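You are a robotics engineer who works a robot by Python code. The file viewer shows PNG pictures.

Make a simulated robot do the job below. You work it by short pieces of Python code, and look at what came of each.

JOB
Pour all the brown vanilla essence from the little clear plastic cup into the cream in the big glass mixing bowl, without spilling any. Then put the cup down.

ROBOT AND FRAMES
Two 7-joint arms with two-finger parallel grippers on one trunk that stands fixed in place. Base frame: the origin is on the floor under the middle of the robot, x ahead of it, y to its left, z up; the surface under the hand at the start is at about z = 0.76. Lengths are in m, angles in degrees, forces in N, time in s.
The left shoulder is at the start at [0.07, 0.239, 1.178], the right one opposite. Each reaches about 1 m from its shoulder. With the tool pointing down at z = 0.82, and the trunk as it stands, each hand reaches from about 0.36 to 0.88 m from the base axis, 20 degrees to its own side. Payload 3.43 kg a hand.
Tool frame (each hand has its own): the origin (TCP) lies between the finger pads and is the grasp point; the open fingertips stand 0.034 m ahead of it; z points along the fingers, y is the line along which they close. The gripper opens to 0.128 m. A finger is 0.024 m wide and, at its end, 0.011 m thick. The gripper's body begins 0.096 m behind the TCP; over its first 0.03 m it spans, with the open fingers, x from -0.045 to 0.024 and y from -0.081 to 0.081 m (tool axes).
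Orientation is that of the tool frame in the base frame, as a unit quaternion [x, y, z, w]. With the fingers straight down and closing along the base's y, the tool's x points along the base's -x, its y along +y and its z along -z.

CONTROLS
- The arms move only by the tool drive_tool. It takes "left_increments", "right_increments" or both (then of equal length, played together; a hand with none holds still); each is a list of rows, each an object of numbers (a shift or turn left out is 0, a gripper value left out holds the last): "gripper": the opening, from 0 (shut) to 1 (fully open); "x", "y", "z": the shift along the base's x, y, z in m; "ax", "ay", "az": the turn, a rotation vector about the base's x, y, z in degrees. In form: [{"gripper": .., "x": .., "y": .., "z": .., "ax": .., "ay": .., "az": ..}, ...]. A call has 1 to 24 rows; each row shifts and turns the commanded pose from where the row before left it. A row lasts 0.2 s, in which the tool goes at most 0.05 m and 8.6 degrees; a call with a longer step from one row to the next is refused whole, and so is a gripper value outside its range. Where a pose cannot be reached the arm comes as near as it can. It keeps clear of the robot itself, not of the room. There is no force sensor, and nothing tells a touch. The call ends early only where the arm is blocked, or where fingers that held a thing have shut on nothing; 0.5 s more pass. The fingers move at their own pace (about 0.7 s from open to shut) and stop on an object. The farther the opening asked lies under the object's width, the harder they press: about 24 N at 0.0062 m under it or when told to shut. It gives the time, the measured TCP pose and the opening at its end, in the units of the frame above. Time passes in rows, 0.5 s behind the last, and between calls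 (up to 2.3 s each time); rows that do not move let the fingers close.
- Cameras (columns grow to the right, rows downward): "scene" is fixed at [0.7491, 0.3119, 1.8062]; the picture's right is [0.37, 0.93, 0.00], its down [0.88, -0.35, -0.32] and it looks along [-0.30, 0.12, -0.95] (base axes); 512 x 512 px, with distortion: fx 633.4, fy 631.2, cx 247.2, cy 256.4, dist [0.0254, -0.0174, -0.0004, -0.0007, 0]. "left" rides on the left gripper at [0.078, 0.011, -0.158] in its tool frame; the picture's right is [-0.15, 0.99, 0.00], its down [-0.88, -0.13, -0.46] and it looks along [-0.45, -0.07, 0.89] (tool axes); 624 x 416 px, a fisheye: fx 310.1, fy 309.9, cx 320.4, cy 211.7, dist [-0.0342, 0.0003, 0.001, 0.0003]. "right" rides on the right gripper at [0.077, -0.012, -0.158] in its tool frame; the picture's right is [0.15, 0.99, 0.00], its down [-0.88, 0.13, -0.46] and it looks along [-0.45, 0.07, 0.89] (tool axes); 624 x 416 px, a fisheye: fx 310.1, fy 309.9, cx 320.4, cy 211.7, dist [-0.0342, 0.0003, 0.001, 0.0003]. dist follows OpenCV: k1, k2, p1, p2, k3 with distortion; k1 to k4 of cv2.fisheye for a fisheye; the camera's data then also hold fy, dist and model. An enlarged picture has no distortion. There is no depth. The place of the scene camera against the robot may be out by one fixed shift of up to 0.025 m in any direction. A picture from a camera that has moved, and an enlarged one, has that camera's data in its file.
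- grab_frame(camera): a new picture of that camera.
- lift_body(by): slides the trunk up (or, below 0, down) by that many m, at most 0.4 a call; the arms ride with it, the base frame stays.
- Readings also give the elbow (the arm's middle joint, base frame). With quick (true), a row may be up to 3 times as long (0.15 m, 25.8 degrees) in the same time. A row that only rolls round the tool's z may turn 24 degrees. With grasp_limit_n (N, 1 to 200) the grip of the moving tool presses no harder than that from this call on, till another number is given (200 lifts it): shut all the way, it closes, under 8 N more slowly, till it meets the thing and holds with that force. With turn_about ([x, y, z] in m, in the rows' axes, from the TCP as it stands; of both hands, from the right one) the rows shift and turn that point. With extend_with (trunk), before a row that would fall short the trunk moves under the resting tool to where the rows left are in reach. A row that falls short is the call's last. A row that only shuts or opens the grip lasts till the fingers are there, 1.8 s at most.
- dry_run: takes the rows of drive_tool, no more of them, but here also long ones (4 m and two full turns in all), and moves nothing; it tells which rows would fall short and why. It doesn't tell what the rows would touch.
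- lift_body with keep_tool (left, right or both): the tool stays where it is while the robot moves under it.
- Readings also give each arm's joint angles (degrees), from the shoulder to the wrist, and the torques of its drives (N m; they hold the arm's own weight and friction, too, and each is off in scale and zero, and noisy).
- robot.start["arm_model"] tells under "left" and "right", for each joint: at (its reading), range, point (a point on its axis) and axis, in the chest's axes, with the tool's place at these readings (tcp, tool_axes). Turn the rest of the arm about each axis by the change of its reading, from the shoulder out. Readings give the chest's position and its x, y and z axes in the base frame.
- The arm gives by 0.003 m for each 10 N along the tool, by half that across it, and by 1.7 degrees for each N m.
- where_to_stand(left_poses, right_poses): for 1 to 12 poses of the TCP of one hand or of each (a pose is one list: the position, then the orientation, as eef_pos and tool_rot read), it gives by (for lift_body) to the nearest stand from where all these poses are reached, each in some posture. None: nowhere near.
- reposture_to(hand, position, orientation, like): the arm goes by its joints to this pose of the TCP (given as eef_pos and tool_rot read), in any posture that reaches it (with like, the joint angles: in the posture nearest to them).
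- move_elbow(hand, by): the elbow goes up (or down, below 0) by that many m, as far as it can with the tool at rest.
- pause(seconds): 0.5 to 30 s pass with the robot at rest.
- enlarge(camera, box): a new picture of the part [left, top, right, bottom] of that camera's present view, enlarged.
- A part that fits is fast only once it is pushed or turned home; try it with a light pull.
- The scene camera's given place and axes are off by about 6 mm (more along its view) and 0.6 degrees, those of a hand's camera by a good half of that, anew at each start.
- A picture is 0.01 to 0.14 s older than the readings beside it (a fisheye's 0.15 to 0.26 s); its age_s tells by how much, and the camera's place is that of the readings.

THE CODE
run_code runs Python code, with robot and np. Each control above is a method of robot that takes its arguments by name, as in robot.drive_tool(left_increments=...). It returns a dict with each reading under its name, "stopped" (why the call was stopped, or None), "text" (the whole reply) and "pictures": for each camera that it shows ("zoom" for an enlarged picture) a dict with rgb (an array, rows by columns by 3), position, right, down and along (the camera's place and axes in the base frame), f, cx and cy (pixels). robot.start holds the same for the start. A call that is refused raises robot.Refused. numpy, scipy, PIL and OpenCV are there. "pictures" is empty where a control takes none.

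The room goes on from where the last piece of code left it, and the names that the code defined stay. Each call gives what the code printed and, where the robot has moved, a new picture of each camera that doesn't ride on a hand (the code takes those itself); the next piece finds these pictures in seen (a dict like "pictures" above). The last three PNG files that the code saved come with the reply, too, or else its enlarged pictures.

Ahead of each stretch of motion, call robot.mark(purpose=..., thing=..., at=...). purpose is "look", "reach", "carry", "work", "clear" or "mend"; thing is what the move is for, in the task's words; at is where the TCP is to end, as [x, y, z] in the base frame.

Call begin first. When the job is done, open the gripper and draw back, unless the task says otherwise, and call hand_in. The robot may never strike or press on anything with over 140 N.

Request:
begin()

```text
The code runs in /workdir/runs/start0.
clock: 0.0
left_eef_pos: [0.3583, 0.4549, 1.1866]
left_tool_rot: [-0.001, 1.0, -0.001, -0.001]
left_grip_width: 0.1279
left_joint angles: [12.3, 119.5, 9.0, 122.8, 126.0, -91.5, 32.4]
left_joint torques: [5.37, 19.54, 6.62, -5.23, 0.27, -0.04, 0.02]
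left_elbow: [0.0546, 0.6098, 1.3961]
right_eef_pos: [0.6209, 0.0688, 1.2418]
right_tool_rot: [0.0, 1.0, -0.001, 0.0]
right_grip_width: 0.1277
right_joint angles: [109.9, -1.0, -71.7, 60.7, 99.7, -114.7, 67.1]
right_joint torques: [25.37, 2.62, 8.28, -1.17, -0.07, 0.01, 0.09]
right_elbow: [0.4679, -0.2029, 1.3352]
trunk travel left (down, up): [-0.658, 0.282]
chest position: [0.0032, 0.0009, 1.1786]
chest axes: [[1.0, 0.0, -0.0032], [0.0, 1.0, -0.0021], [0.0032, 0.0021, 1.0]]
at 0 s; pictures: scene
```

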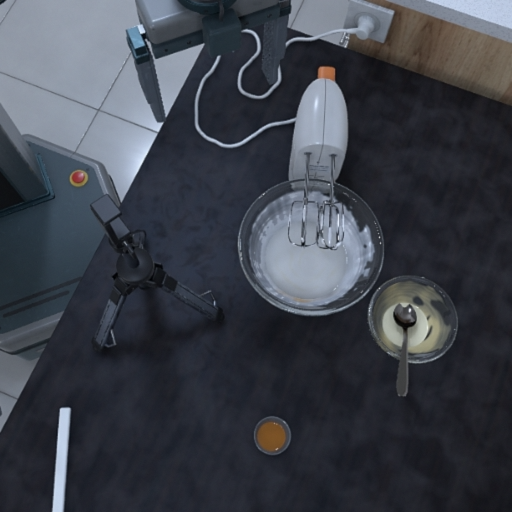

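```python
from PIL import Image
import json
s=robot.start
print({k:v for k,v in s.items() if k not in('pictures','text')})
p=s['pictures']['scene']
print({k:v for k,v in p.items() if k!='rgb'})
def save(pic,name,scale=1):
    im=Image.fromarray(pic['rgb'].astype(np.uint8))
    if scale!=1: im=im.resize((int(im.width*scale),int(im.height*scale)),Image.LANCZOS)
    im.save(name)
L0=robot.grab_frame(camera='left')['pictures']['left']
R0=robot.grab_frame(camera='right')['pictures']['right']
print({k:v for k,v in L0.items() if k!='rgb'})
print({k:v for k,v in R0.items() if k!='rgb'})
save(p,'s0.png',2);save(L0,'l0.png',2);save(R0,'r0.png',2)
```

```text
{'stopped': None, 'clock': 0.0, 'left_eef_pos': [0.3583, 0.4549, 1.1866], 'left_tool_rot': [-0.001, 1.0, -0.001, -0.001], 'left_grip_width': 0.1279, 'left_joint angles': [12.3, 119.5, 9.0, 122.8, 126.0, -91.5, 32.4], 'left_joint torques': [5.37, 19.54, 6.62, -5.23, 0.27, -0.04, 0.02], 'left_elbow': [0.0546, 0.6098, 1.3961], 'right_eef_pos': [0.6209, 0.0688, 1.2418], 'right_tool_rot': [0.0, 1.0, -0.001, 0.0], 'right_grip_width': 0.1277, 'right_joint angles': [109.9, -1.0, -71.7, 60.7, 99.7, -114.7, 67.1], 'right_joint torques': [25.37, 2.62, 8.28, -1.17, -0.07, 0.01, 0.09], 'right_elbow': [0.4679, -0.2029, 1.3352], 'trunk travel left (down, up)': [-0.658, 0.282], 'chest position': [0.0032, 0.0009, 1.1786], 'chest axes': [[1.0, 0.0, -0.0032], [0.0, 1.0, -0.0021], [0.0032, 0.0021, 1.0]], 'arm_model': {'left': {'at': [12.27, 119.46, 9.0, 122.81, 126.04, -91.52, 32.44], 'range': [[-66.0, 170.0], [-23.0, 147.0], [-147.0, 147.0], [2.0, 144.0], [-164.0, 164.0], [-115.0, 115.0], [-172.0, 172.0]], 'point': [[0.0662, 0.1608, 0.0009], [0.0662, 0.237, 0.0011], [0.0526, 0.3487, 0.063], [0.0513, 0.607, 0.2189], [0.1558, 0.5717, 0.2414], [0.3488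, 0.4489, 0.2481], [0.3491, 0.4491, 0.1931]], 'axis': [[0.0, -1.0, -0.0021], [0.9765, -0.0004, 0.2156], [0.1061, -0.8697, -0.4821], [0.3382, 0.4875, -0.805], [-0.8434, 0.5365, -0.0295], [-0.5366, -0.8438, -0.0054], [-0.0054, -0.003, 1.0]], 'slides': [False, False, False, False, False, False, False], 'tcp': [0.3501, 0.4496, 0.0121], 'tool_axes': [[-1.0, 0.0002, -0.0054], [0.0002, 1.0, 0.003], [0.0054, 0.003, -1.0]]}, 'right': {'at': [109.89, -1.04, -71.7, 60.71, 99.71, -114.66, 67.1], 'range': [[-66.0, 170.0], [-23.0, 147.0], [-147.0, 147.0], [2.0, 144.0], [-164.0, 164.0], [-115.0, 115.0], [-172.0, 172.0]], 'point': [[0.0662, -0.1658, 0.0002], [0.0662, -0.2419, 0.0001], [0.1869, -0.2397, 0.0442], [0.4645, -0.2035, 0.1566], [0.531, -0.1281, 0.2071], [0.6115, 0.0633, 0.3036], [0.6118, 0.0634, 0.2486]], 'axis': [[0.0, -1.0, -0.0021], [0.3432, 0.002, -0.9393], [0.9391, 0.0175, 0.3431], [-0.3204, -0.3158, 0.8931], [0.3513, 0.8359, 0.4216], [0.9211, -0.3892, 0.0041], [0.0056, 0.0029, -1.0]], 'slides': [False, False, False, False, False, False, False], 'tcp': [0.6128, 0.0639, 0.0676], 'tool_axes': [[-1.0, 0.0001, -0.0056], [0.0001, 1.0, 0.0029], [0.0056, 0.0029, -1.0]]}}}
{'position': array([0.7491, 0.3119, 1.8062]), 'right': array([0.3743, 0.9273, 0.    ]), 'down': array([ 0.879 , -0.3548, -0.3185]), 'along': array([-0.2954,  0.1192, -0.9479]), 'f': 633.4, 'cx': 247.2, 'cy': 256.4, 'fy': 631.2, 'dist': array([ 0.0254, -0.0174, -0.0004, -0.0007,  0.    ]), 'model': 'radial', 'age_s': 0.071}
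{'position': array([0.2798, 0.4655, 1.3448]), 'right': array([ 0.1471,  0.9891, -0.0017]), 'down': array([ 0.8809, -0.1302,  0.4551]), 'along': array([ 0.4499, -0.0685, -0.8904]), 'f': 310.1, 'cx': 320.4, 'cy': 211.7, 'fy': 309.9, 'dist': array([-0.0342,  0.0003,  0.001 ,  0.0003]), 'model': 'fisheye', 'age_s': 0.221}
{'position': array([0.5443, 0.0579, 1.4004]), 'right': array([-0.1464,  0.9892, -0.0012]), 'down': array([0.8808, 0.1309, 0.4549]), 'along': array([ 0.4502,  0.0656, -0.8906]), 'f': 310.1, 'cx': 320.4, 'cy': 211.7, 'fy': 309.9, 'dist': array([-0.0342,  0.0003,  0.001 ,  0.0003]), 'model': 'fisheye', 'age_s': 0.237}
at 0 s; pictures: s0.png, l0.png, r0.png
```

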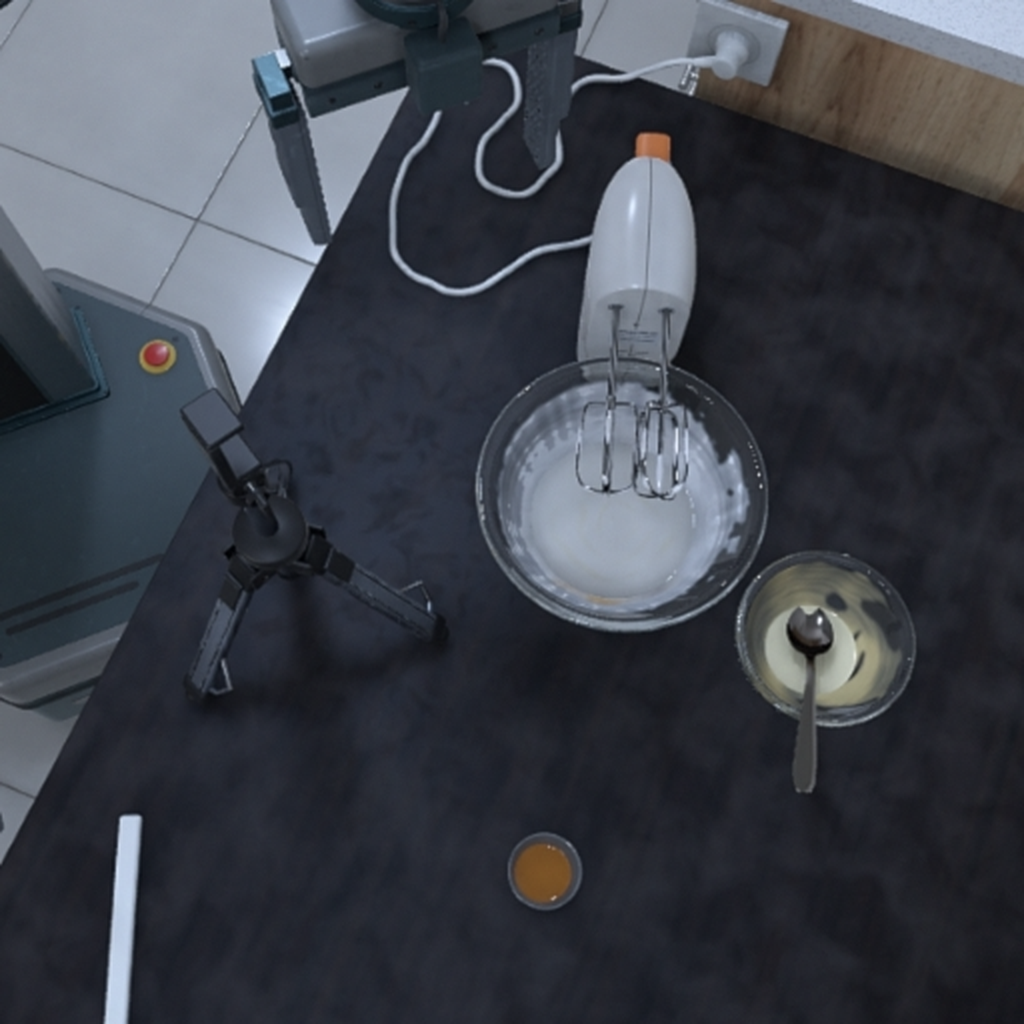

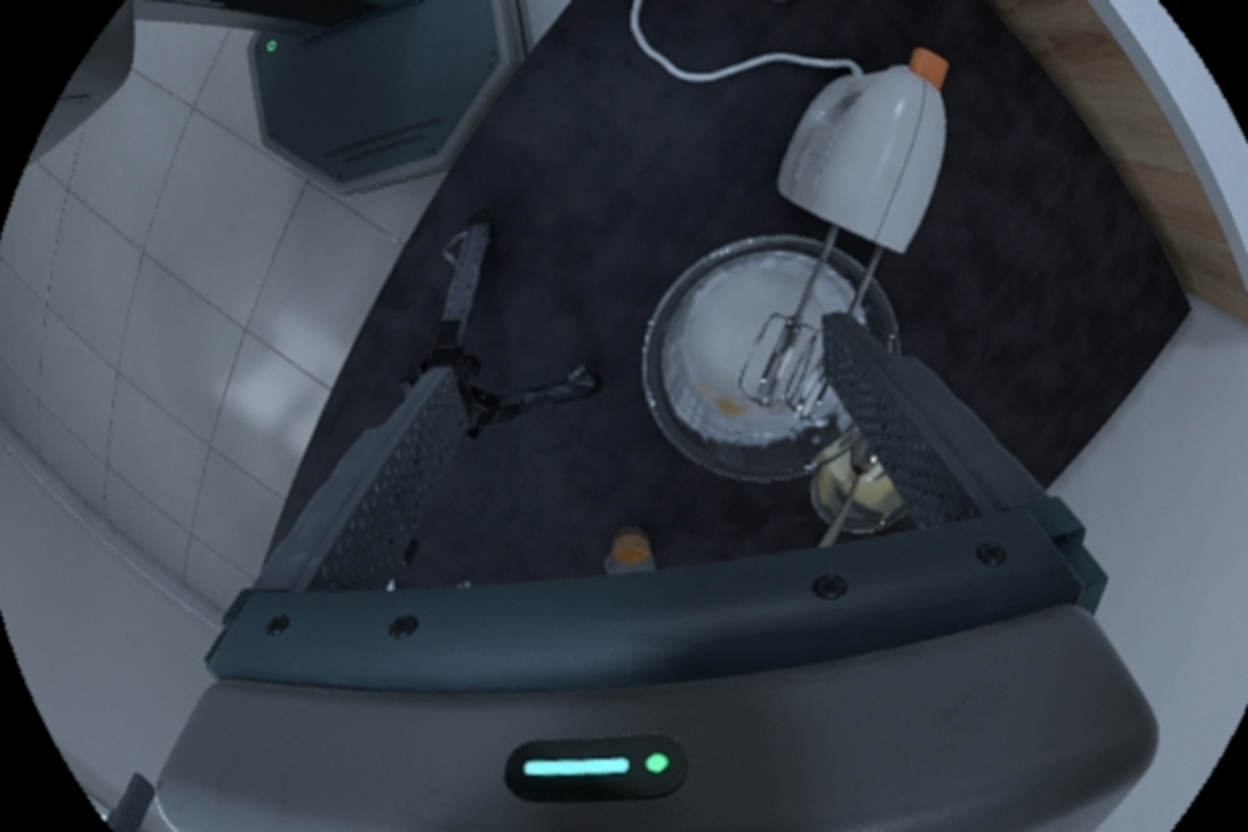

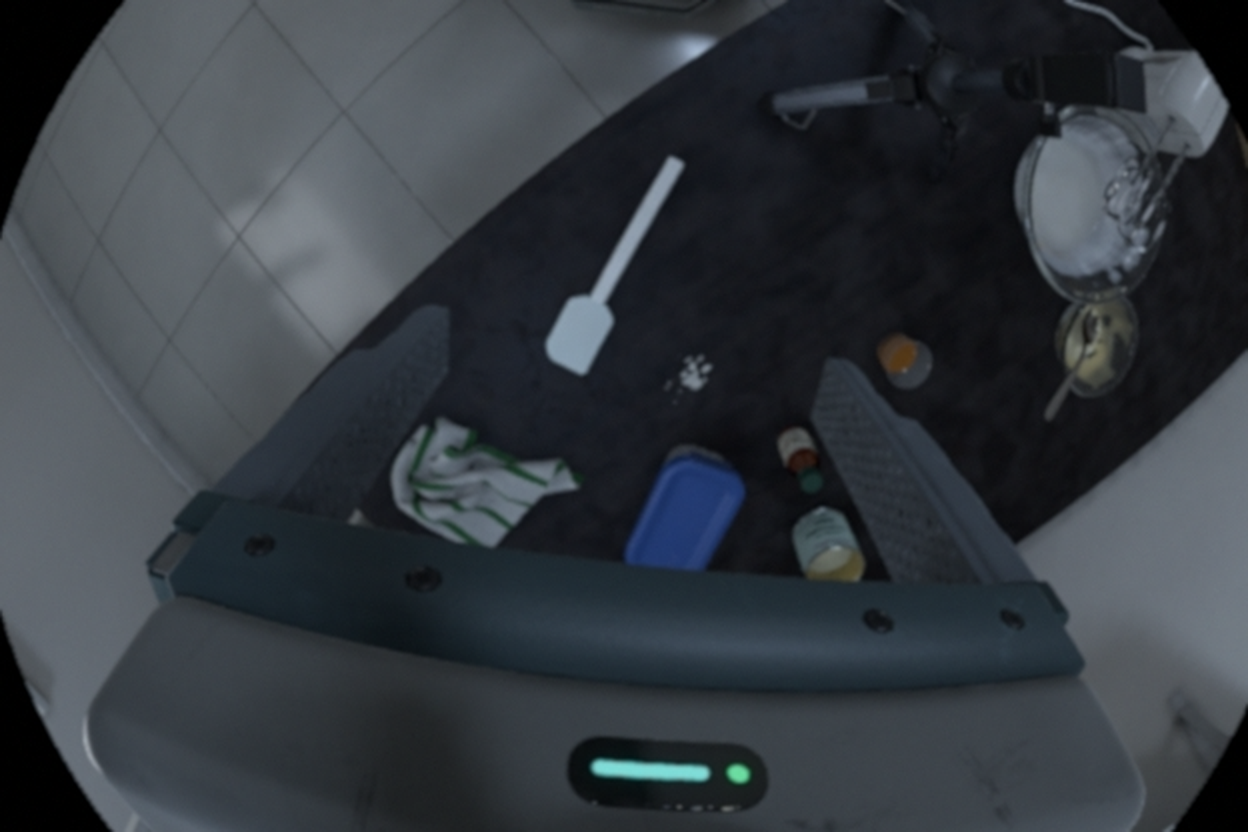

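```python
import cv2
from scipy.spatial.transform import Rotation as Rot
def Rm(c): return np.array([c['right'],c['down'],c['along']],float)
def Km(c): return np.array([[c['f'],0,c['cx']],[0,c.get('fy',c['f']),c['cy']],[0,0,1.]])
def ray(c,uv):
    uv=np.array(uv,float).reshape(-1,1,2)
    m=c.get('model')
    if m=='fisheye': n=cv2.fisheye.undistortPoints(uv,Km(c),np.array(c['dist'],float))
    elif c.get('dist') is not None: n=cv2.undistortPoints(uv,Km(c),np.array(c['dist'],float))
    else: n=cv2.undistortPoints(uv,Km(c),None)
    n=n.reshape(-1,2); d=np.c_[n,np.ones(len(n))]@Rm(c)
    return d/np.linalg.norm(d,axis=1,keepdims=True)
def proj(c,P):
    P=np.array(P,float).reshape(-1,3); q=(P-c['position'])@Rm(c).T
    m=c.get('model')
    if m=='fisheye': uv,_=cv2.fisheye.projectPoints(q.reshape(-1,1,3),np.zeros(3),np.zeros(3),Km(c),np.array(c['dist'],float))
    else: uv,_=cv2.projectPoints(q,np.zeros(3),np.zeros(3),Km(c),None if c.get('dist') is None else np.array(c['dist'],float))
    return uv.reshape(-1,2)
def onz(c,uv,z):
    d=ray(c,uv); o=c['position']; return o+d*((z-o[2])/d[:,2:3])
def tri(obs):
    A=np.zeros((3,3));b=np.zeros(3);L=[]
    for c,uv in obs:
        d=ray(c,uv)[0];M=np.eye(3)-np.outer(d,d);A+=M;b+=M@c['position'];L.append((M,c['position']))
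    X=np.linalg.solve(A,b); return X,[np.linalg.norm(M@(X-o)) for M,o in L]
np.set_printoptions(precision=4,suppress=True)
S0=p
def zoom(cam,box,name=None):
    z=robot.enlarge(camera=cam,box=box)['pictures']['zoom']
    if name: save(z,name)
    return z
zs=zoom('scene',[230,394,315,479],'zs.png')
zr=zoom('right',[410,140,494,224],'zr.png')
zl=zoom('left',[275,235,355,315],'zl.png')
for z in (zs,zr,zl): print(z['rgb'].shape,{k:v for k,v in z.items() if k!='rgb'})
```

```text
(512, 512, 3) {'position': array([0.7491, 0.3119, 1.8062]), 'right': array([0.3743, 0.9273, 0.    ]), 'down': array([ 0.879 , -0.3548, -0.3185]), 'along': array([-0.2954,  0.1192, -0.9479]), 'f': 3817.4, 'cx': 103.4, 'cy': -831.1, 'age_s': 0.071}
(624, 624, 3) {'position': array([0.5443, 0.0579, 1.4004]), 'right': array([-0.1464,  0.9892, -0.0012]), 'down': array([0.8808, 0.1309, 0.4549]), 'along': array([ 0.4502,  0.0656, -0.8906]), 'f': 1770.2, 'cx': -528.5, 'cy': 509.9, 'age_s': 0.237}
(624, 624, 3) {'position': array([0.2798, 0.4655, 1.3448]), 'right': array([ 0.1471,  0.9891, -0.0017]), 'down': array([ 0.8809, -0.1302,  0.4551]), 'along': array([ 0.4499, -0.0685, -0.8904]), 'f': 2267.3, 'cx': 353.9, 'cy': -171.4, 'age_s': 0.221}
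at 0 s; pictures: zs.png, zr.png, zl.png
```

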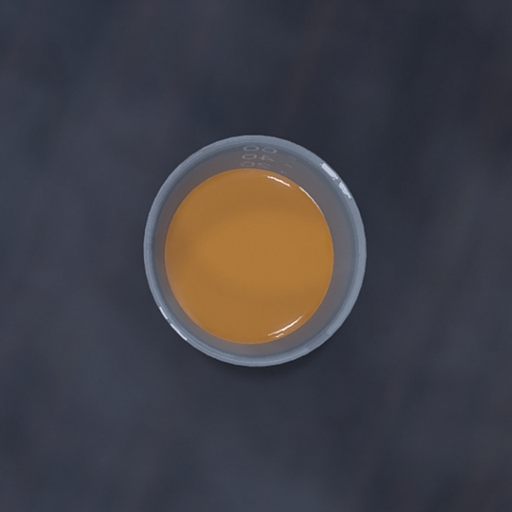

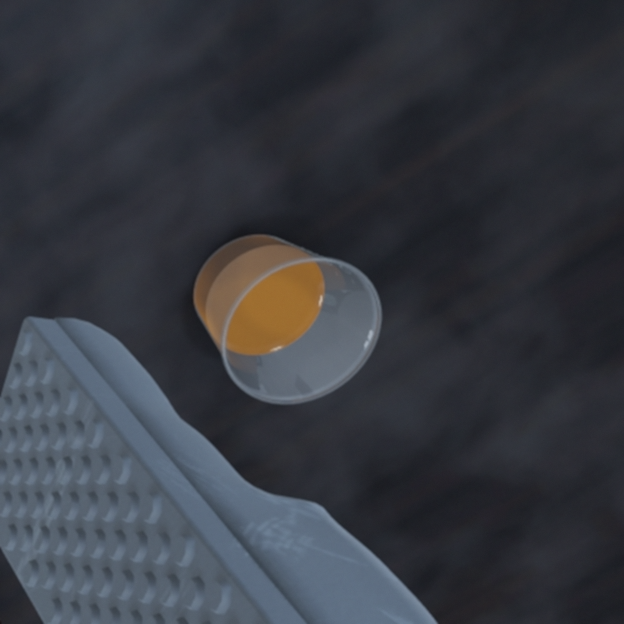

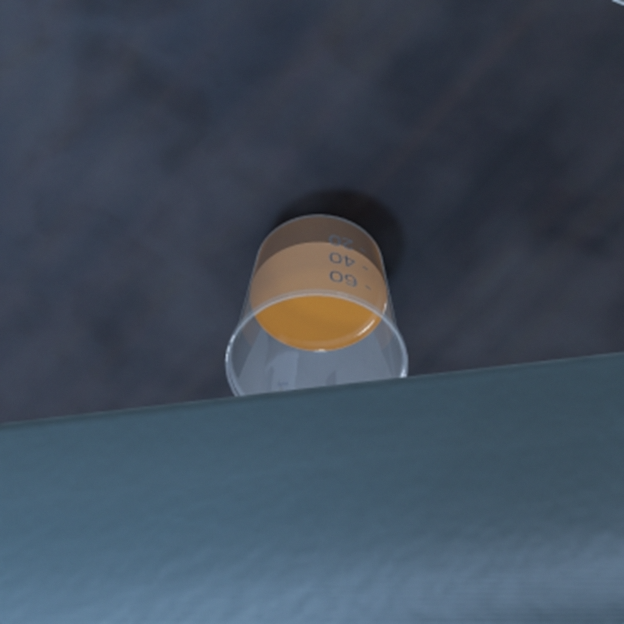

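```python
print('rim',tri([(zs,(255,250)),(zr,(302,330)),(zl,(317,360))]))
print('rim LR',tri([(zr,(302,330)),(zl,(317,360))]))
print('liq',tri([(zs,(249,256)),(zr,(266,300)),(zl,(319,296))]))
print('liq LR',tri([(zr,(266,300)),(zl,(319,296))]))
bs=zoom('scene',[220,150,400,330],'bs.png')
br=zoom('right',[470,10,624,164],'br.png')
bl=zoom('left',[305,95,465,255],'bl.png')
```

```text
rim (array([0.7224, 0.3771, 0.8158]), [np.float64(0.012691480207683894), np.float64(0.004307430495970679), np.float64(0.010559266033487717)])
rim LR (array([0.73  , 0.3861, 0.805 ]), [np.float64(0.0002454124179145219), np.float64(0.000245412417914736)])
liq (array([0.7225, 0.3769, 0.7854]), [np.float64(0.01289782641263529), np.float64(0.004236973458850845), np.float64(0.010869397075182927)])
liq LR (array([0.7305, 0.386 , 0.7736]), [np.float64(0.0005123662313950485), np.float64(0.0005123662313951011)])
at 0 s; pictures: bs.png, br.png, bl.png
```

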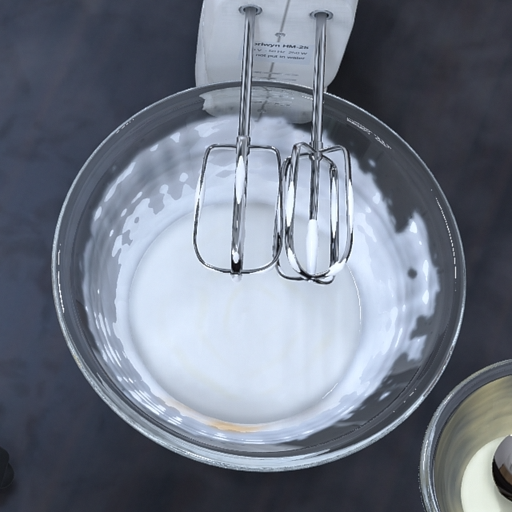

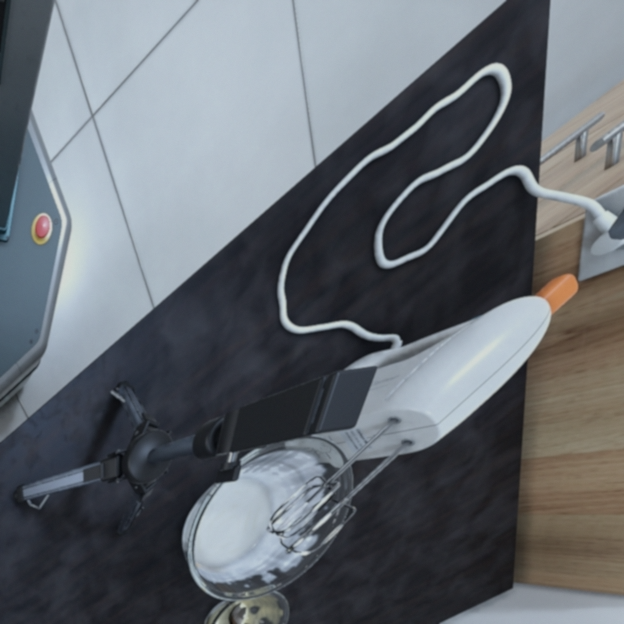

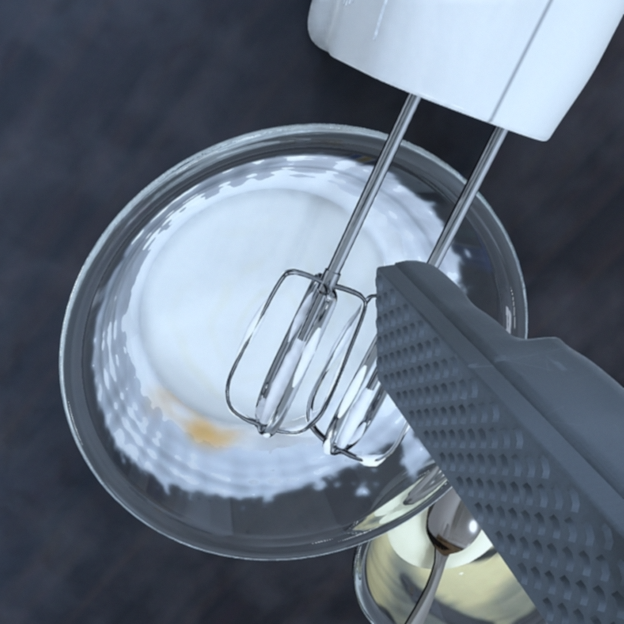

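```python
from scipy.optimize import least_squares
def fitcircle(obs,x0):
    def f(x):
        r=[]
        for c,uvs in obs:
            P=onz(c,uvs,x[2]); r+=list(np.hypot(P[:,0]-x[0],P[:,1]-x[1])-x[3])
        return np.array(r)
    o=least_squares(f,x0); return o.x,np.abs(o.fun).max()
bl_pts=[(60,370),(75,285),(120,210),(200,150),(300,124),(400,140),(490,205),(527,320),(300,560),(200,546),(120,496),(75,430)]
br_pts=[(188,555),(195,515),(315,435),(345,455),(354,485),(335,540),(290,583),(235,600),(203,587)]
bs_pts=[(52,270),(85,162),(150,106),(260,82),(360,108),(440,190),(466,280),(440,378),(370,444),(260,472),(150,440),(80,365)]
print('bowl',fitcircle([(bl,bl_pts),(br,br_pts)],[.48,.55,.87,.11]))
cr_pts=[(221,345),(235,303),(275,268),(320,256),(360,272),(382,315),(370,355),(330,392),(285,405),(240,390)]
cl_pts=[(225,360),(245,318),(280,297),(318,290),(360,299),(395,326),(409,365),(234,393)]
print('cup rim',fitcircle([(zr,cr_pts),(zl,cl_pts)],[.73,.386,.8,.03]))
cbr=[(193,298),(202,267),(230,243),(260,234),(285,240)]
cbl=[(258,252),(275,229),(298,217),(320,214),(345,218),(368,233),(381,252)]
print('cup base',fitcircle([(zr,cbr),(zl,cbl)],[.73,.386,.75,.02]))
print('cup liquid',fitcircle([(zr,[(206,310),(215,277),(245,252),(280,244),(310,256),(325,290),(312,325),(280,348),(248,356)]),(zl,[(251,298),(266,262),(290,247),(318,242),(350,248),(375,265),(388,300),(372,332),(320,351),(275,338)])],[.73,.386,.75,.02]))
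feat={'shaft1':[(bl,(414,95)),(br,(394,421)),(bs,(250,11))],
 'tip1':[(bl,(265,433)),(br,(271,530)),(bs,(237,275))],
 'tip2':[(bl,(333,452)),(br,(285,546)),(bs,(311,280))],
 'hub1':[(bl,(329,280)),(bs,(243,146))],
 'orange':[(L0,(930/2,52/2)),(br,(572,279)),(S0,(653/2,140/2))],
 'foot1':[(L0,(483/2,217/2)),(br,(117,388))],
 'foot2':[(L0,(594/2,382/2)),(br,(125,528)),(S0,(442/2,632/2))],
 'foot3':[(br,(20,494)),(S0,(195/2,690/2))],
}
for k,o in feat.items():
    X,e=tri(o[:2]); print(k,X,np.round(e,4))
    if len(o)>2: print('   scene at that z',onz(o[2][0],[o[2][1]],X[2])[0]-X)
for z in (.84,.85,.86,.87):
    P=onz(bs,bs_pts,z); print(z,P.mean(0),np.linalg.norm(P-P.mean(0),axis=1).mean())
P=onz(zs,[(144,251),(366,251),(253,135),(256,366)],.805);print(P.mean(0),np.linalg.norm(P-P.mean(0),axis=1))
ts=zoom('scene',[70,180,250,360],'ts.png')
tr=zoom('right',[440,0,600,110],'tr.png')
o2=zoom('right',[290,160,480,310],'or.png')
```

```text
bowl (array([0.4871, 0.5511, 0.8591, 0.1141]), np.float64(0.005190902318205362))
cup rim (array([0.7309, 0.3858, 0.8055, 0.028 ]), np.float64(0.001051785977438744))
cup base (array([0.7311, 0.3857, 0.759 , 0.0213]), np.float64(0.0010292619858183784))
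cup liquid (array([0.731 , 0.3857, 0.7735, 0.0218]), np.float64(0.0012015037563193887))
shaft1 [0.3597 0.5962 0.9034] [0.0022 0.0022]
   scene at that z [-0.0157 -0.0168  0.    ]
tip1 [0.4981 0.5265 0.9006] [0.0065 0.0065]
   scene at that z [-0.0138 -0.0162  0.    ]
tip2 [0.5137 0.5583 0.901 ] [0.0052 0.0052]
   scene at that z [-0.0119 -0.0125  0.    ]
hub1 [0.425  0.5475 0.9236] [0.0096 0.0096]
orange [0.2276 0.6835 0.9088] [0.0028 0.0028]
   scene at that z [-0.0118 -0.0148  0.    ]
foot1 [0.3309 0.2987 0.7505] [0.0037 0.0037]
foot2 [0.5167 0.3807 0.7682] [0.0009 0.0009]
   scene at that z [-0.0095 -0.0185  0.    ]
foot3 [0.4966 0.166  0.8394] [0.0014 0.0014]
0.84 [0.4693 0.5363 0.84  ] 0.11815832522628844
0.85 [0.4722 0.534  0.85  ] 0.11693540734980028
0.86 [0.4751 0.5317 0.86  ] 0.11571248947331209
0.87 [0.478  0.5294 0.87  ] 0.1144895715968239
[0.7186 0.3654 0.805 ] [0.028  0.0281 0.0283 0.0279]
at 0 s; pictures: ts.png, tr.png, or.png
```

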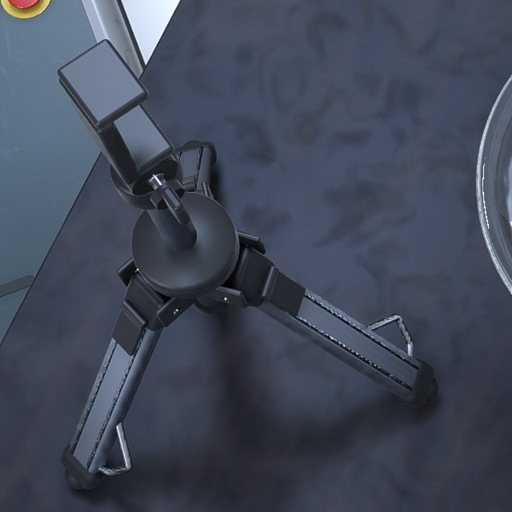

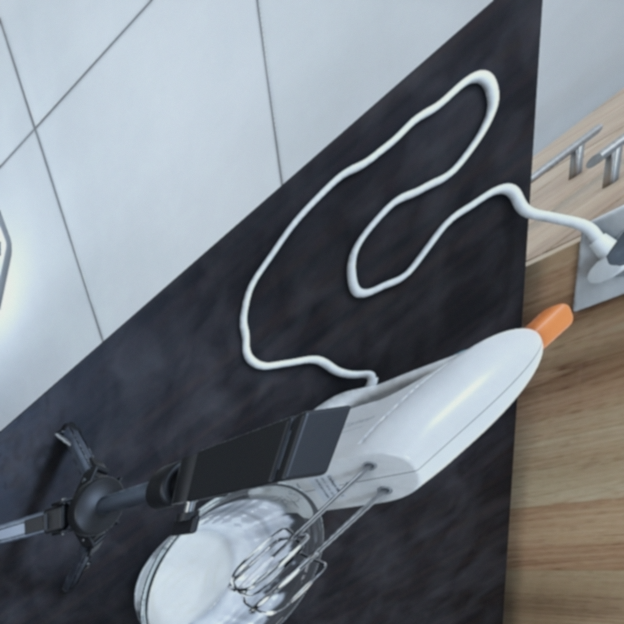

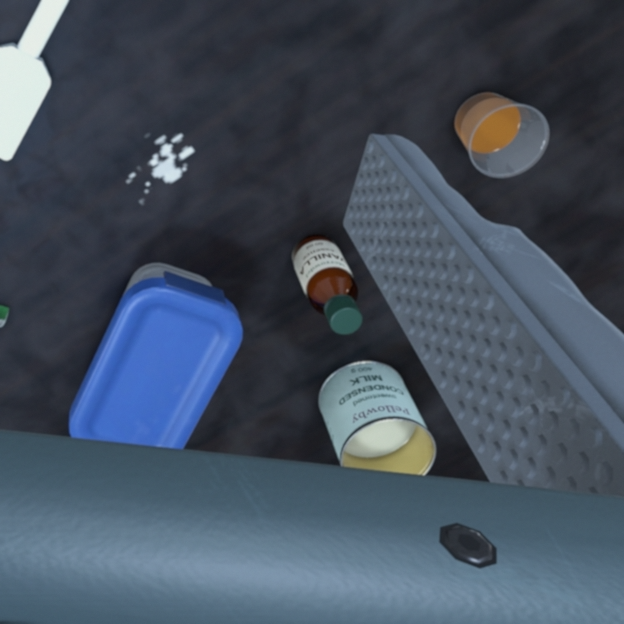

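```python
SH=np.array([0.0125,0.019,0.0])
def sc(c):
    d=dict(c); d['position']=c['position']+SH; return d
print('tripod top',tri([(sc(ts),(103,81)),(br,(349,400))]))
print('tripod hub',tri([(sc(ts),(184,243)),(br,(152,455))]))
print('tripod head',tri([(sc(ts),(145,185)),(br,(210,440))]))
for n,uv in [('f1',(198,152)),('f2',(425,385)),('f3',(78,475))]: print(n,onz(sc(ts),[uv],.76))
print('vanilla base',onz(o2,[(316,258)],.757),'top',[onz(o2,[(345,320)],z) for z in(.83,.85,.87)])
print('can base',onz(o2,[(362,400)],.757),'top',[onz(o2,[(388,452)],z) for z in(.82,.84,.86)])
print('box',onz(o2,[(140,285),(240,330),(75,420)],.82))
print('small bowl',fitcircle([(sc(S0),[(368,318),(413,276),(458,322),(415,363)]),(R0,[(528,172),(569,165),(548,198)])],[.65,.65,.82,.07]))
print('spoon',tri([(sc(S0),(402,394)),(R0,(525,208))]))
print('spatula',onz(R0,[(337,80),(285,183)],.76))
print('table edge',onz(sc(S0),[(0,432),(120,205),(205,43)],.757))
print('back edge',onz(sc(S0),[(290,30),(511,105)],.757))
print('far corner',onz(L0,[(595,154),(525,243)],.757),onz(R0,[(510,272),(620,178)],.757))
# top-down mosaic
def ortho(c,z=.757,res=.002):
    xs=np.arange(1.2,0.0,-res); ys=np.arange(1.1,-0.3,-res)
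    X,Y=np.meshgrid(xs,ys,indexing='ij'); P=np.c_[X.ravel(),Y.ravel(),np.full(X.size,z)]
    uv=proj(c,P).reshape(X.shape+(2,)).astype(np.float32)
    im=cv2.remap(c['rgb'].astype(np.uint8),uv[...,0],uv[...,1],cv2.INTER_LINEAR)
    im=(255*(im/255.)**.6).astype(np.uint8)
    for x in np.arange(0.1,1.2,.1):
        r=int((1.2-x)/res); cv2.line(im,(0,r),(im.shape[1],r),(0,120,0),1); cv2.putText(im,'x%.1f'%x,(0,r),0,.4,(255,255,0))
    for y in np.arange(-.2,1.1,.1):
        q=int((1.1-y)/res); cv2.line(im,(q,0),(q,im.shape[0]),(0,120,0),1); cv2.putText(im,'y%.1f'%y,(q,12),0,.4,(255,255,0))
    return im
Image.fromarray(ortho(sc(S0))).save('o1.png');Image.fromarray(ortho(R0)).save('o2.png');Image.fromarray(ortho(L0)).save('o3.png')
```

```text
tripod top (array([0.4473, 0.2885, 1.1545]), [np.float64(0.00010289136289930433), np.float64(0.00010289136289935136)])
tripod hub (array([0.4472, 0.2861, 0.9521]), [np.float64(0.0011849944190813614), np.float64(0.0011849944190812992)])
tripod head (array([0.4502, 0.2837, 1.0486]), [np.float64(0.0011879396827527316), np.float64(0.001187939682752868)])
f1 [[0.325  0.3029 0.76  ]]
f2 [[0.516  0.3802 0.76  ]]
f3 [[0.4902 0.1721 0.76  ]]
vanilla base [[0.8668 0.2921 0.757 ]] top [array([[0.879 , 0.3011, 0.83  ]]), array([[0.8673, 0.2926, 0.85  ]]), array([[0.8556, 0.284 , 0.87  ]])]
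can base [[1.002  0.3706 0.757 ]] top [array([[1.0064, 0.3768, 0.82  ]]), array([[0.9904, 0.3658, 0.84  ]]), array([[0.9745, 0.3548, 0.86  ]])]
box [[0.8773 0.1439 0.82  ]
 [0.9058 0.2274 0.82  ]
 [1.0116 0.1131 0.82  ]]
small bowl (array([0.6477, 0.6654, 0.8015, 0.0747]), np.float64(0.004750406063313908))
spoon (array([0.7475, 0.5874, 0.8379]), [np.float64(0.002180480596565272), np.float64(0.0021804805965652523)])
spatula [[0.5675 0.0945 0.76  ]
 [0.8085 0.0164 0.76  ]]
table edge [[ 0.5618 -0.0123  0.757 ]
 [ 0.2587  0.2878  0.757 ]
 [-0.0078  0.5521  0.757 ]]
back edge [[0.0265 0.7191 0.757 ]
 [0.3405 1.0391 0.757 ]]
far corner [[0.5105 1.1982 0.757 ]
 [0.7538 0.9597 0.757 ]] [[0.9922 0.7238 0.757 ]
 [0.5878 1.1107 0.757 ]]
at 0 s; pictures: o1.png, o2.png, o3.png
```

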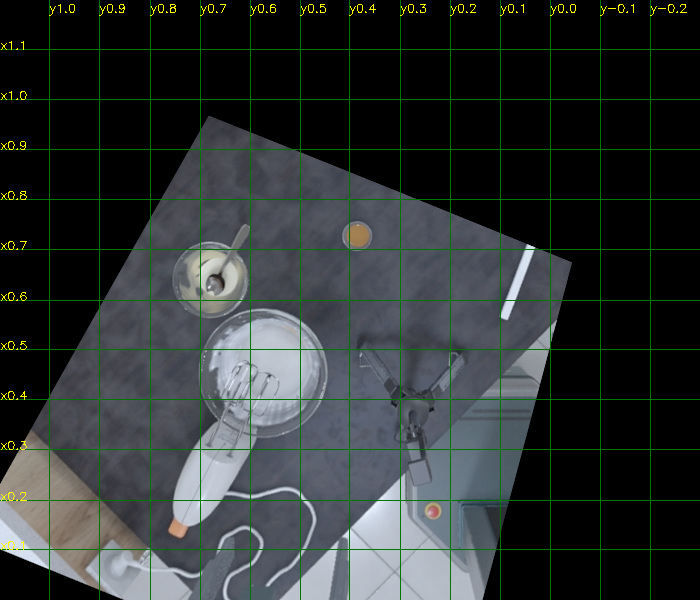

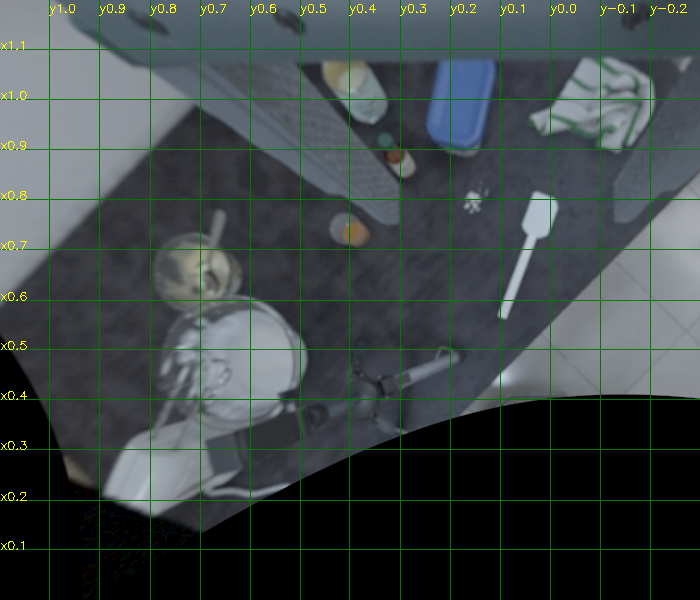

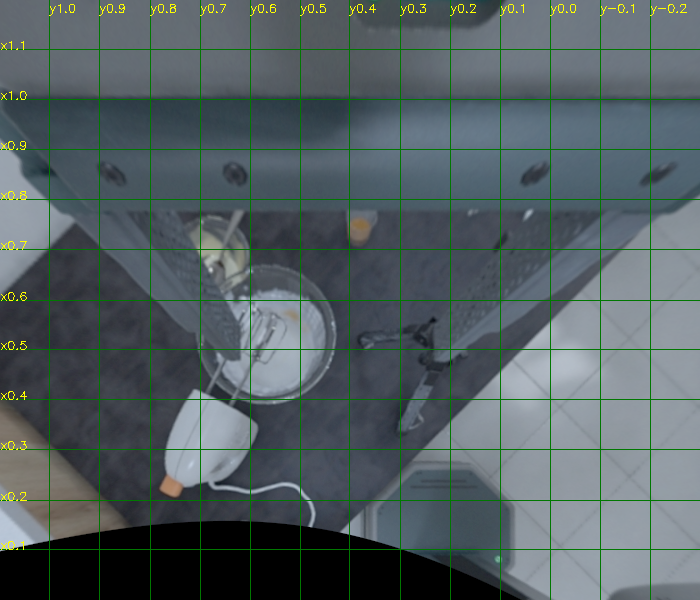

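```python
fl=zoom('left',[110,160,260,310],'fl.png')
fr=zoom('left',[390,135,540,285],'fr.png')
bs2=zoom('scene',[272,170,362,260],'bs2.png')
for k,o in {'tip1':[(bl,(265,433)),(sc(bs),(237,275))],'tip2':[(bl,(333,452)),(sc(bs),(311,280))],'hub1':[(bl,(329,280)),(sc(bs),(243,146))],'cornerL':[(bl,(289,271)),(sc(bs),(209,147))],'orange':[(L0,(930/2,52/2)),(sc(S0),(653/2,137/2))]}.items(): print(k,tri(o))
cream_s=[(128,300),(145,245),(190,209),(362,310),(345,370),(300,412),(240,424),(180,402),(140,355)]
cream_l=[(138,310),(155,250),(200,205),(260,187),(320,197),(160,375),(200,412)]
print('cream',fitcircle([(sc(bs),cream_s),(bl,cream_l)],[.487,.551,.79,.065]))
print('rim',fitcircle([(sc(bs),bs_pts),(bl,bl_pts)],[.487,.551,.86,.115]))
```

```text
tip1 (array([0.4995, 0.5283, 0.9096]), [np.float64(0.0009120517081289805), np.float64(0.0009120517081290706)])
tip2 (array([0.5159, 0.5619, 0.9066]), [np.float64(0.0014295632052822326), np.float64(0.0014295632052823124)])
hub1 (array([0.4319, 0.5608, 0.9075]), [np.float64(8.749325001914782e-05), np.float64(8.749325001917032e-05)])
cornerL (array([0.4255, 0.5437, 0.9072]), [np.float64(0.00038154005534843936), np.float64(0.0003815400553484636)])
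orange (array([0.2301, 0.6845, 0.9146]), [np.float64(0.0019133346145852055), np.float64(0.0019133346145850953)])
cream (array([0.4855, 0.5497, 0.7889, 0.0695]), np.float64(0.0027322055232244236))
rim (array([0.4871, 0.5512, 0.8616, 0.1144]), np.float64(0.003108213900879356))
at 0 s; pictures: fl.png, fr.png, bs2.png
```

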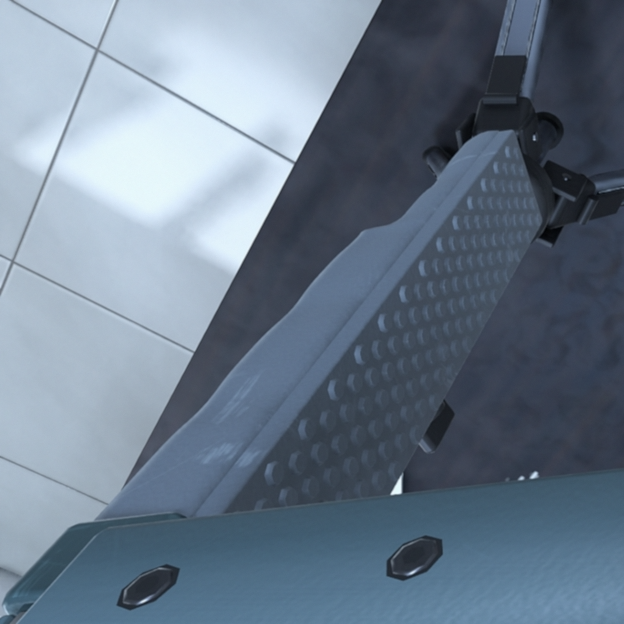

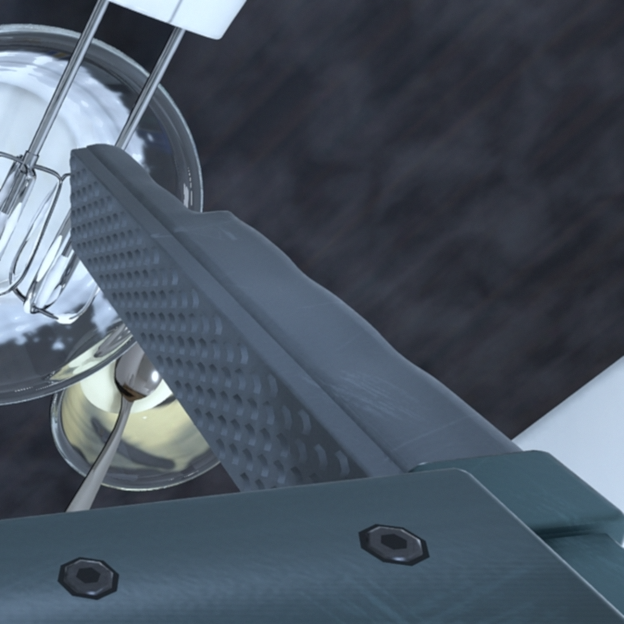

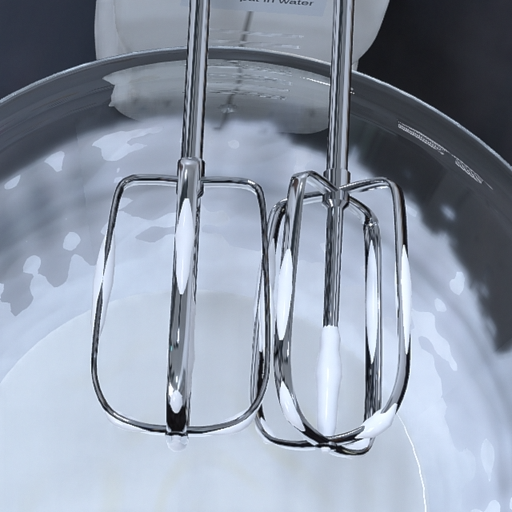

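```python
P0=np.array(s['left_eef_pos']);Q0=Rot.from_quat(s['left_tool_rot'])
def ontool(c,uvs,y,P,Q):
    d=Q.inv().apply(ray(c,uvs));o=Q.inv().apply(c['position']-P)
    return o+d*((y-o[1])/d[:,1:2])
print(ontool(fl,[(514,133),(543,220),(392,492),(225,514),(400,275)],-.064,P0,Q0))
print(ontool(fr,[(72,152),(71,245),(240,490),(368,475)],.064,P0,Q0))
AM=s['arm_model']['left']
CH=np.array(s['chest position']);CA=np.array(s['chest axes'])
def fk(q,ch=None,am=AM):
    ch=CH if ch is None else ch
    R=np.eye(3);t=np.zeros(3);pts=[]
    for i in range(7):
        p_=np.array(am['point'][i]);a=np.array(am['axis'][i]);a=a/np.linalg.norm(a)
        pts.append(R@p_+t)
        Ri=Rot.from_rotvec(a*np.radians(q[i]-am['at'][i])).as_matrix()
        t=t+R@(p_-Ri@p_);R=R@Ri
    pts.append(R@np.array(am['tcp'])+t)
    return np.array(pts)@CA+ch, CA.T@R@np.array(am['tool_axes']).T
print(fk(AM['at']))
def handR(az,el,roll=0):
    az,el=np.radians([az,el]);h=np.array([np.cos(el)*np.cos(az),np.cos(el)*np.sin(az),np.sin(el)])
    z=-h;x=np.array([0,0,1.])-h*h[2];x/=np.linalg.norm(x)
    return Rot.from_matrix(np.c_[x,np.cross(z,x),z])*Rot.from_rotvec([0,0,np.radians(roll)])
def row(Pa,Qa,Pb,Qb,g=None):
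    d=np.array(Pb)-Pa;r=np.degrees((Qb*Qa.inv()).as_rotvec())
    o=dict(x=float(d[0]),y=float(d[1]),z=float(d[2]),ax=float(r[0]),ay=float(r[1]),az=float(r[2]))
    if g is not None:o['gripper']=float(g)
    return o
def rows(poses,gs=None): return [row(*poses[i],*poses[i+1],None if gs is None else gs[i+1]) for i in range(len(poses)-1)]
CUP=np.array([.731,.386,.786])
Qg=handR(105,38)
ps=[(P0,Q0),(CUP+[-.03,.1,.15],Qg),(CUP,Qg),(CUP+[0,0,.13],Qg),(np.array([.57,.5,.92]),Qg)]
r=robot.dry_run(left_increments=rows(ps));print(r)
```

```text
[[ 0.0133 -0.064   0.0306]
 [-0.0087 -0.064   0.0314]
 [-0.0085 -0.064  -0.0554]
 [ 0.0137 -0.064  -0.0819]
 [ 0.0145 -0.064  -0.0319]]
[[ 0.0092  0.064   0.0421]
 [-0.0143  0.064   0.0438]
 [-0.0153  0.064  -0.0481]
 [ 0.0088  0.064  -0.0763]]
(array([[0.0694, 0.1617, 1.179 ],
       [0.0694, 0.2379, 1.179 ],
       [0.056 , 0.3497, 1.2407],
       [0.0552, 0.6084, 1.3961],
       [0.1598, 0.5731, 1.4183],
       [0.3528, 0.4503, 1.4246],
       [0.3529, 0.4504, 1.3696],
       [0.3533, 0.4505, 1.1886]]), array([[-1.    ,  0.0002,  0.0022],
       [ 0.0002,  1.    ,  0.0009],
       [-0.0022,  0.0009, -1.    ]]))
{'stopped': None, 'text': 'left hand would fall short: row 1, 2, 3, 4 (row 1: joint 1, 5 at its end (1 is at the shoulder); short by 0.073 m and 19.0 degrees; another posture of the arm reaches the last pose; with extend_with the robot looks for a place from which the rows are in reach)', 'left hand would fall short': 'row 1, 2, 3, 4 (row 1: joint 1, 5 at its end (1 is at the shoulder); short by 0.073 m and 19.0 degrees; another posture of the arm reaches the last pose; with extend_with the robot looks for a place from which the rows are in reach)', 'pictures': {}}
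at 0 s; pictures: scene
```

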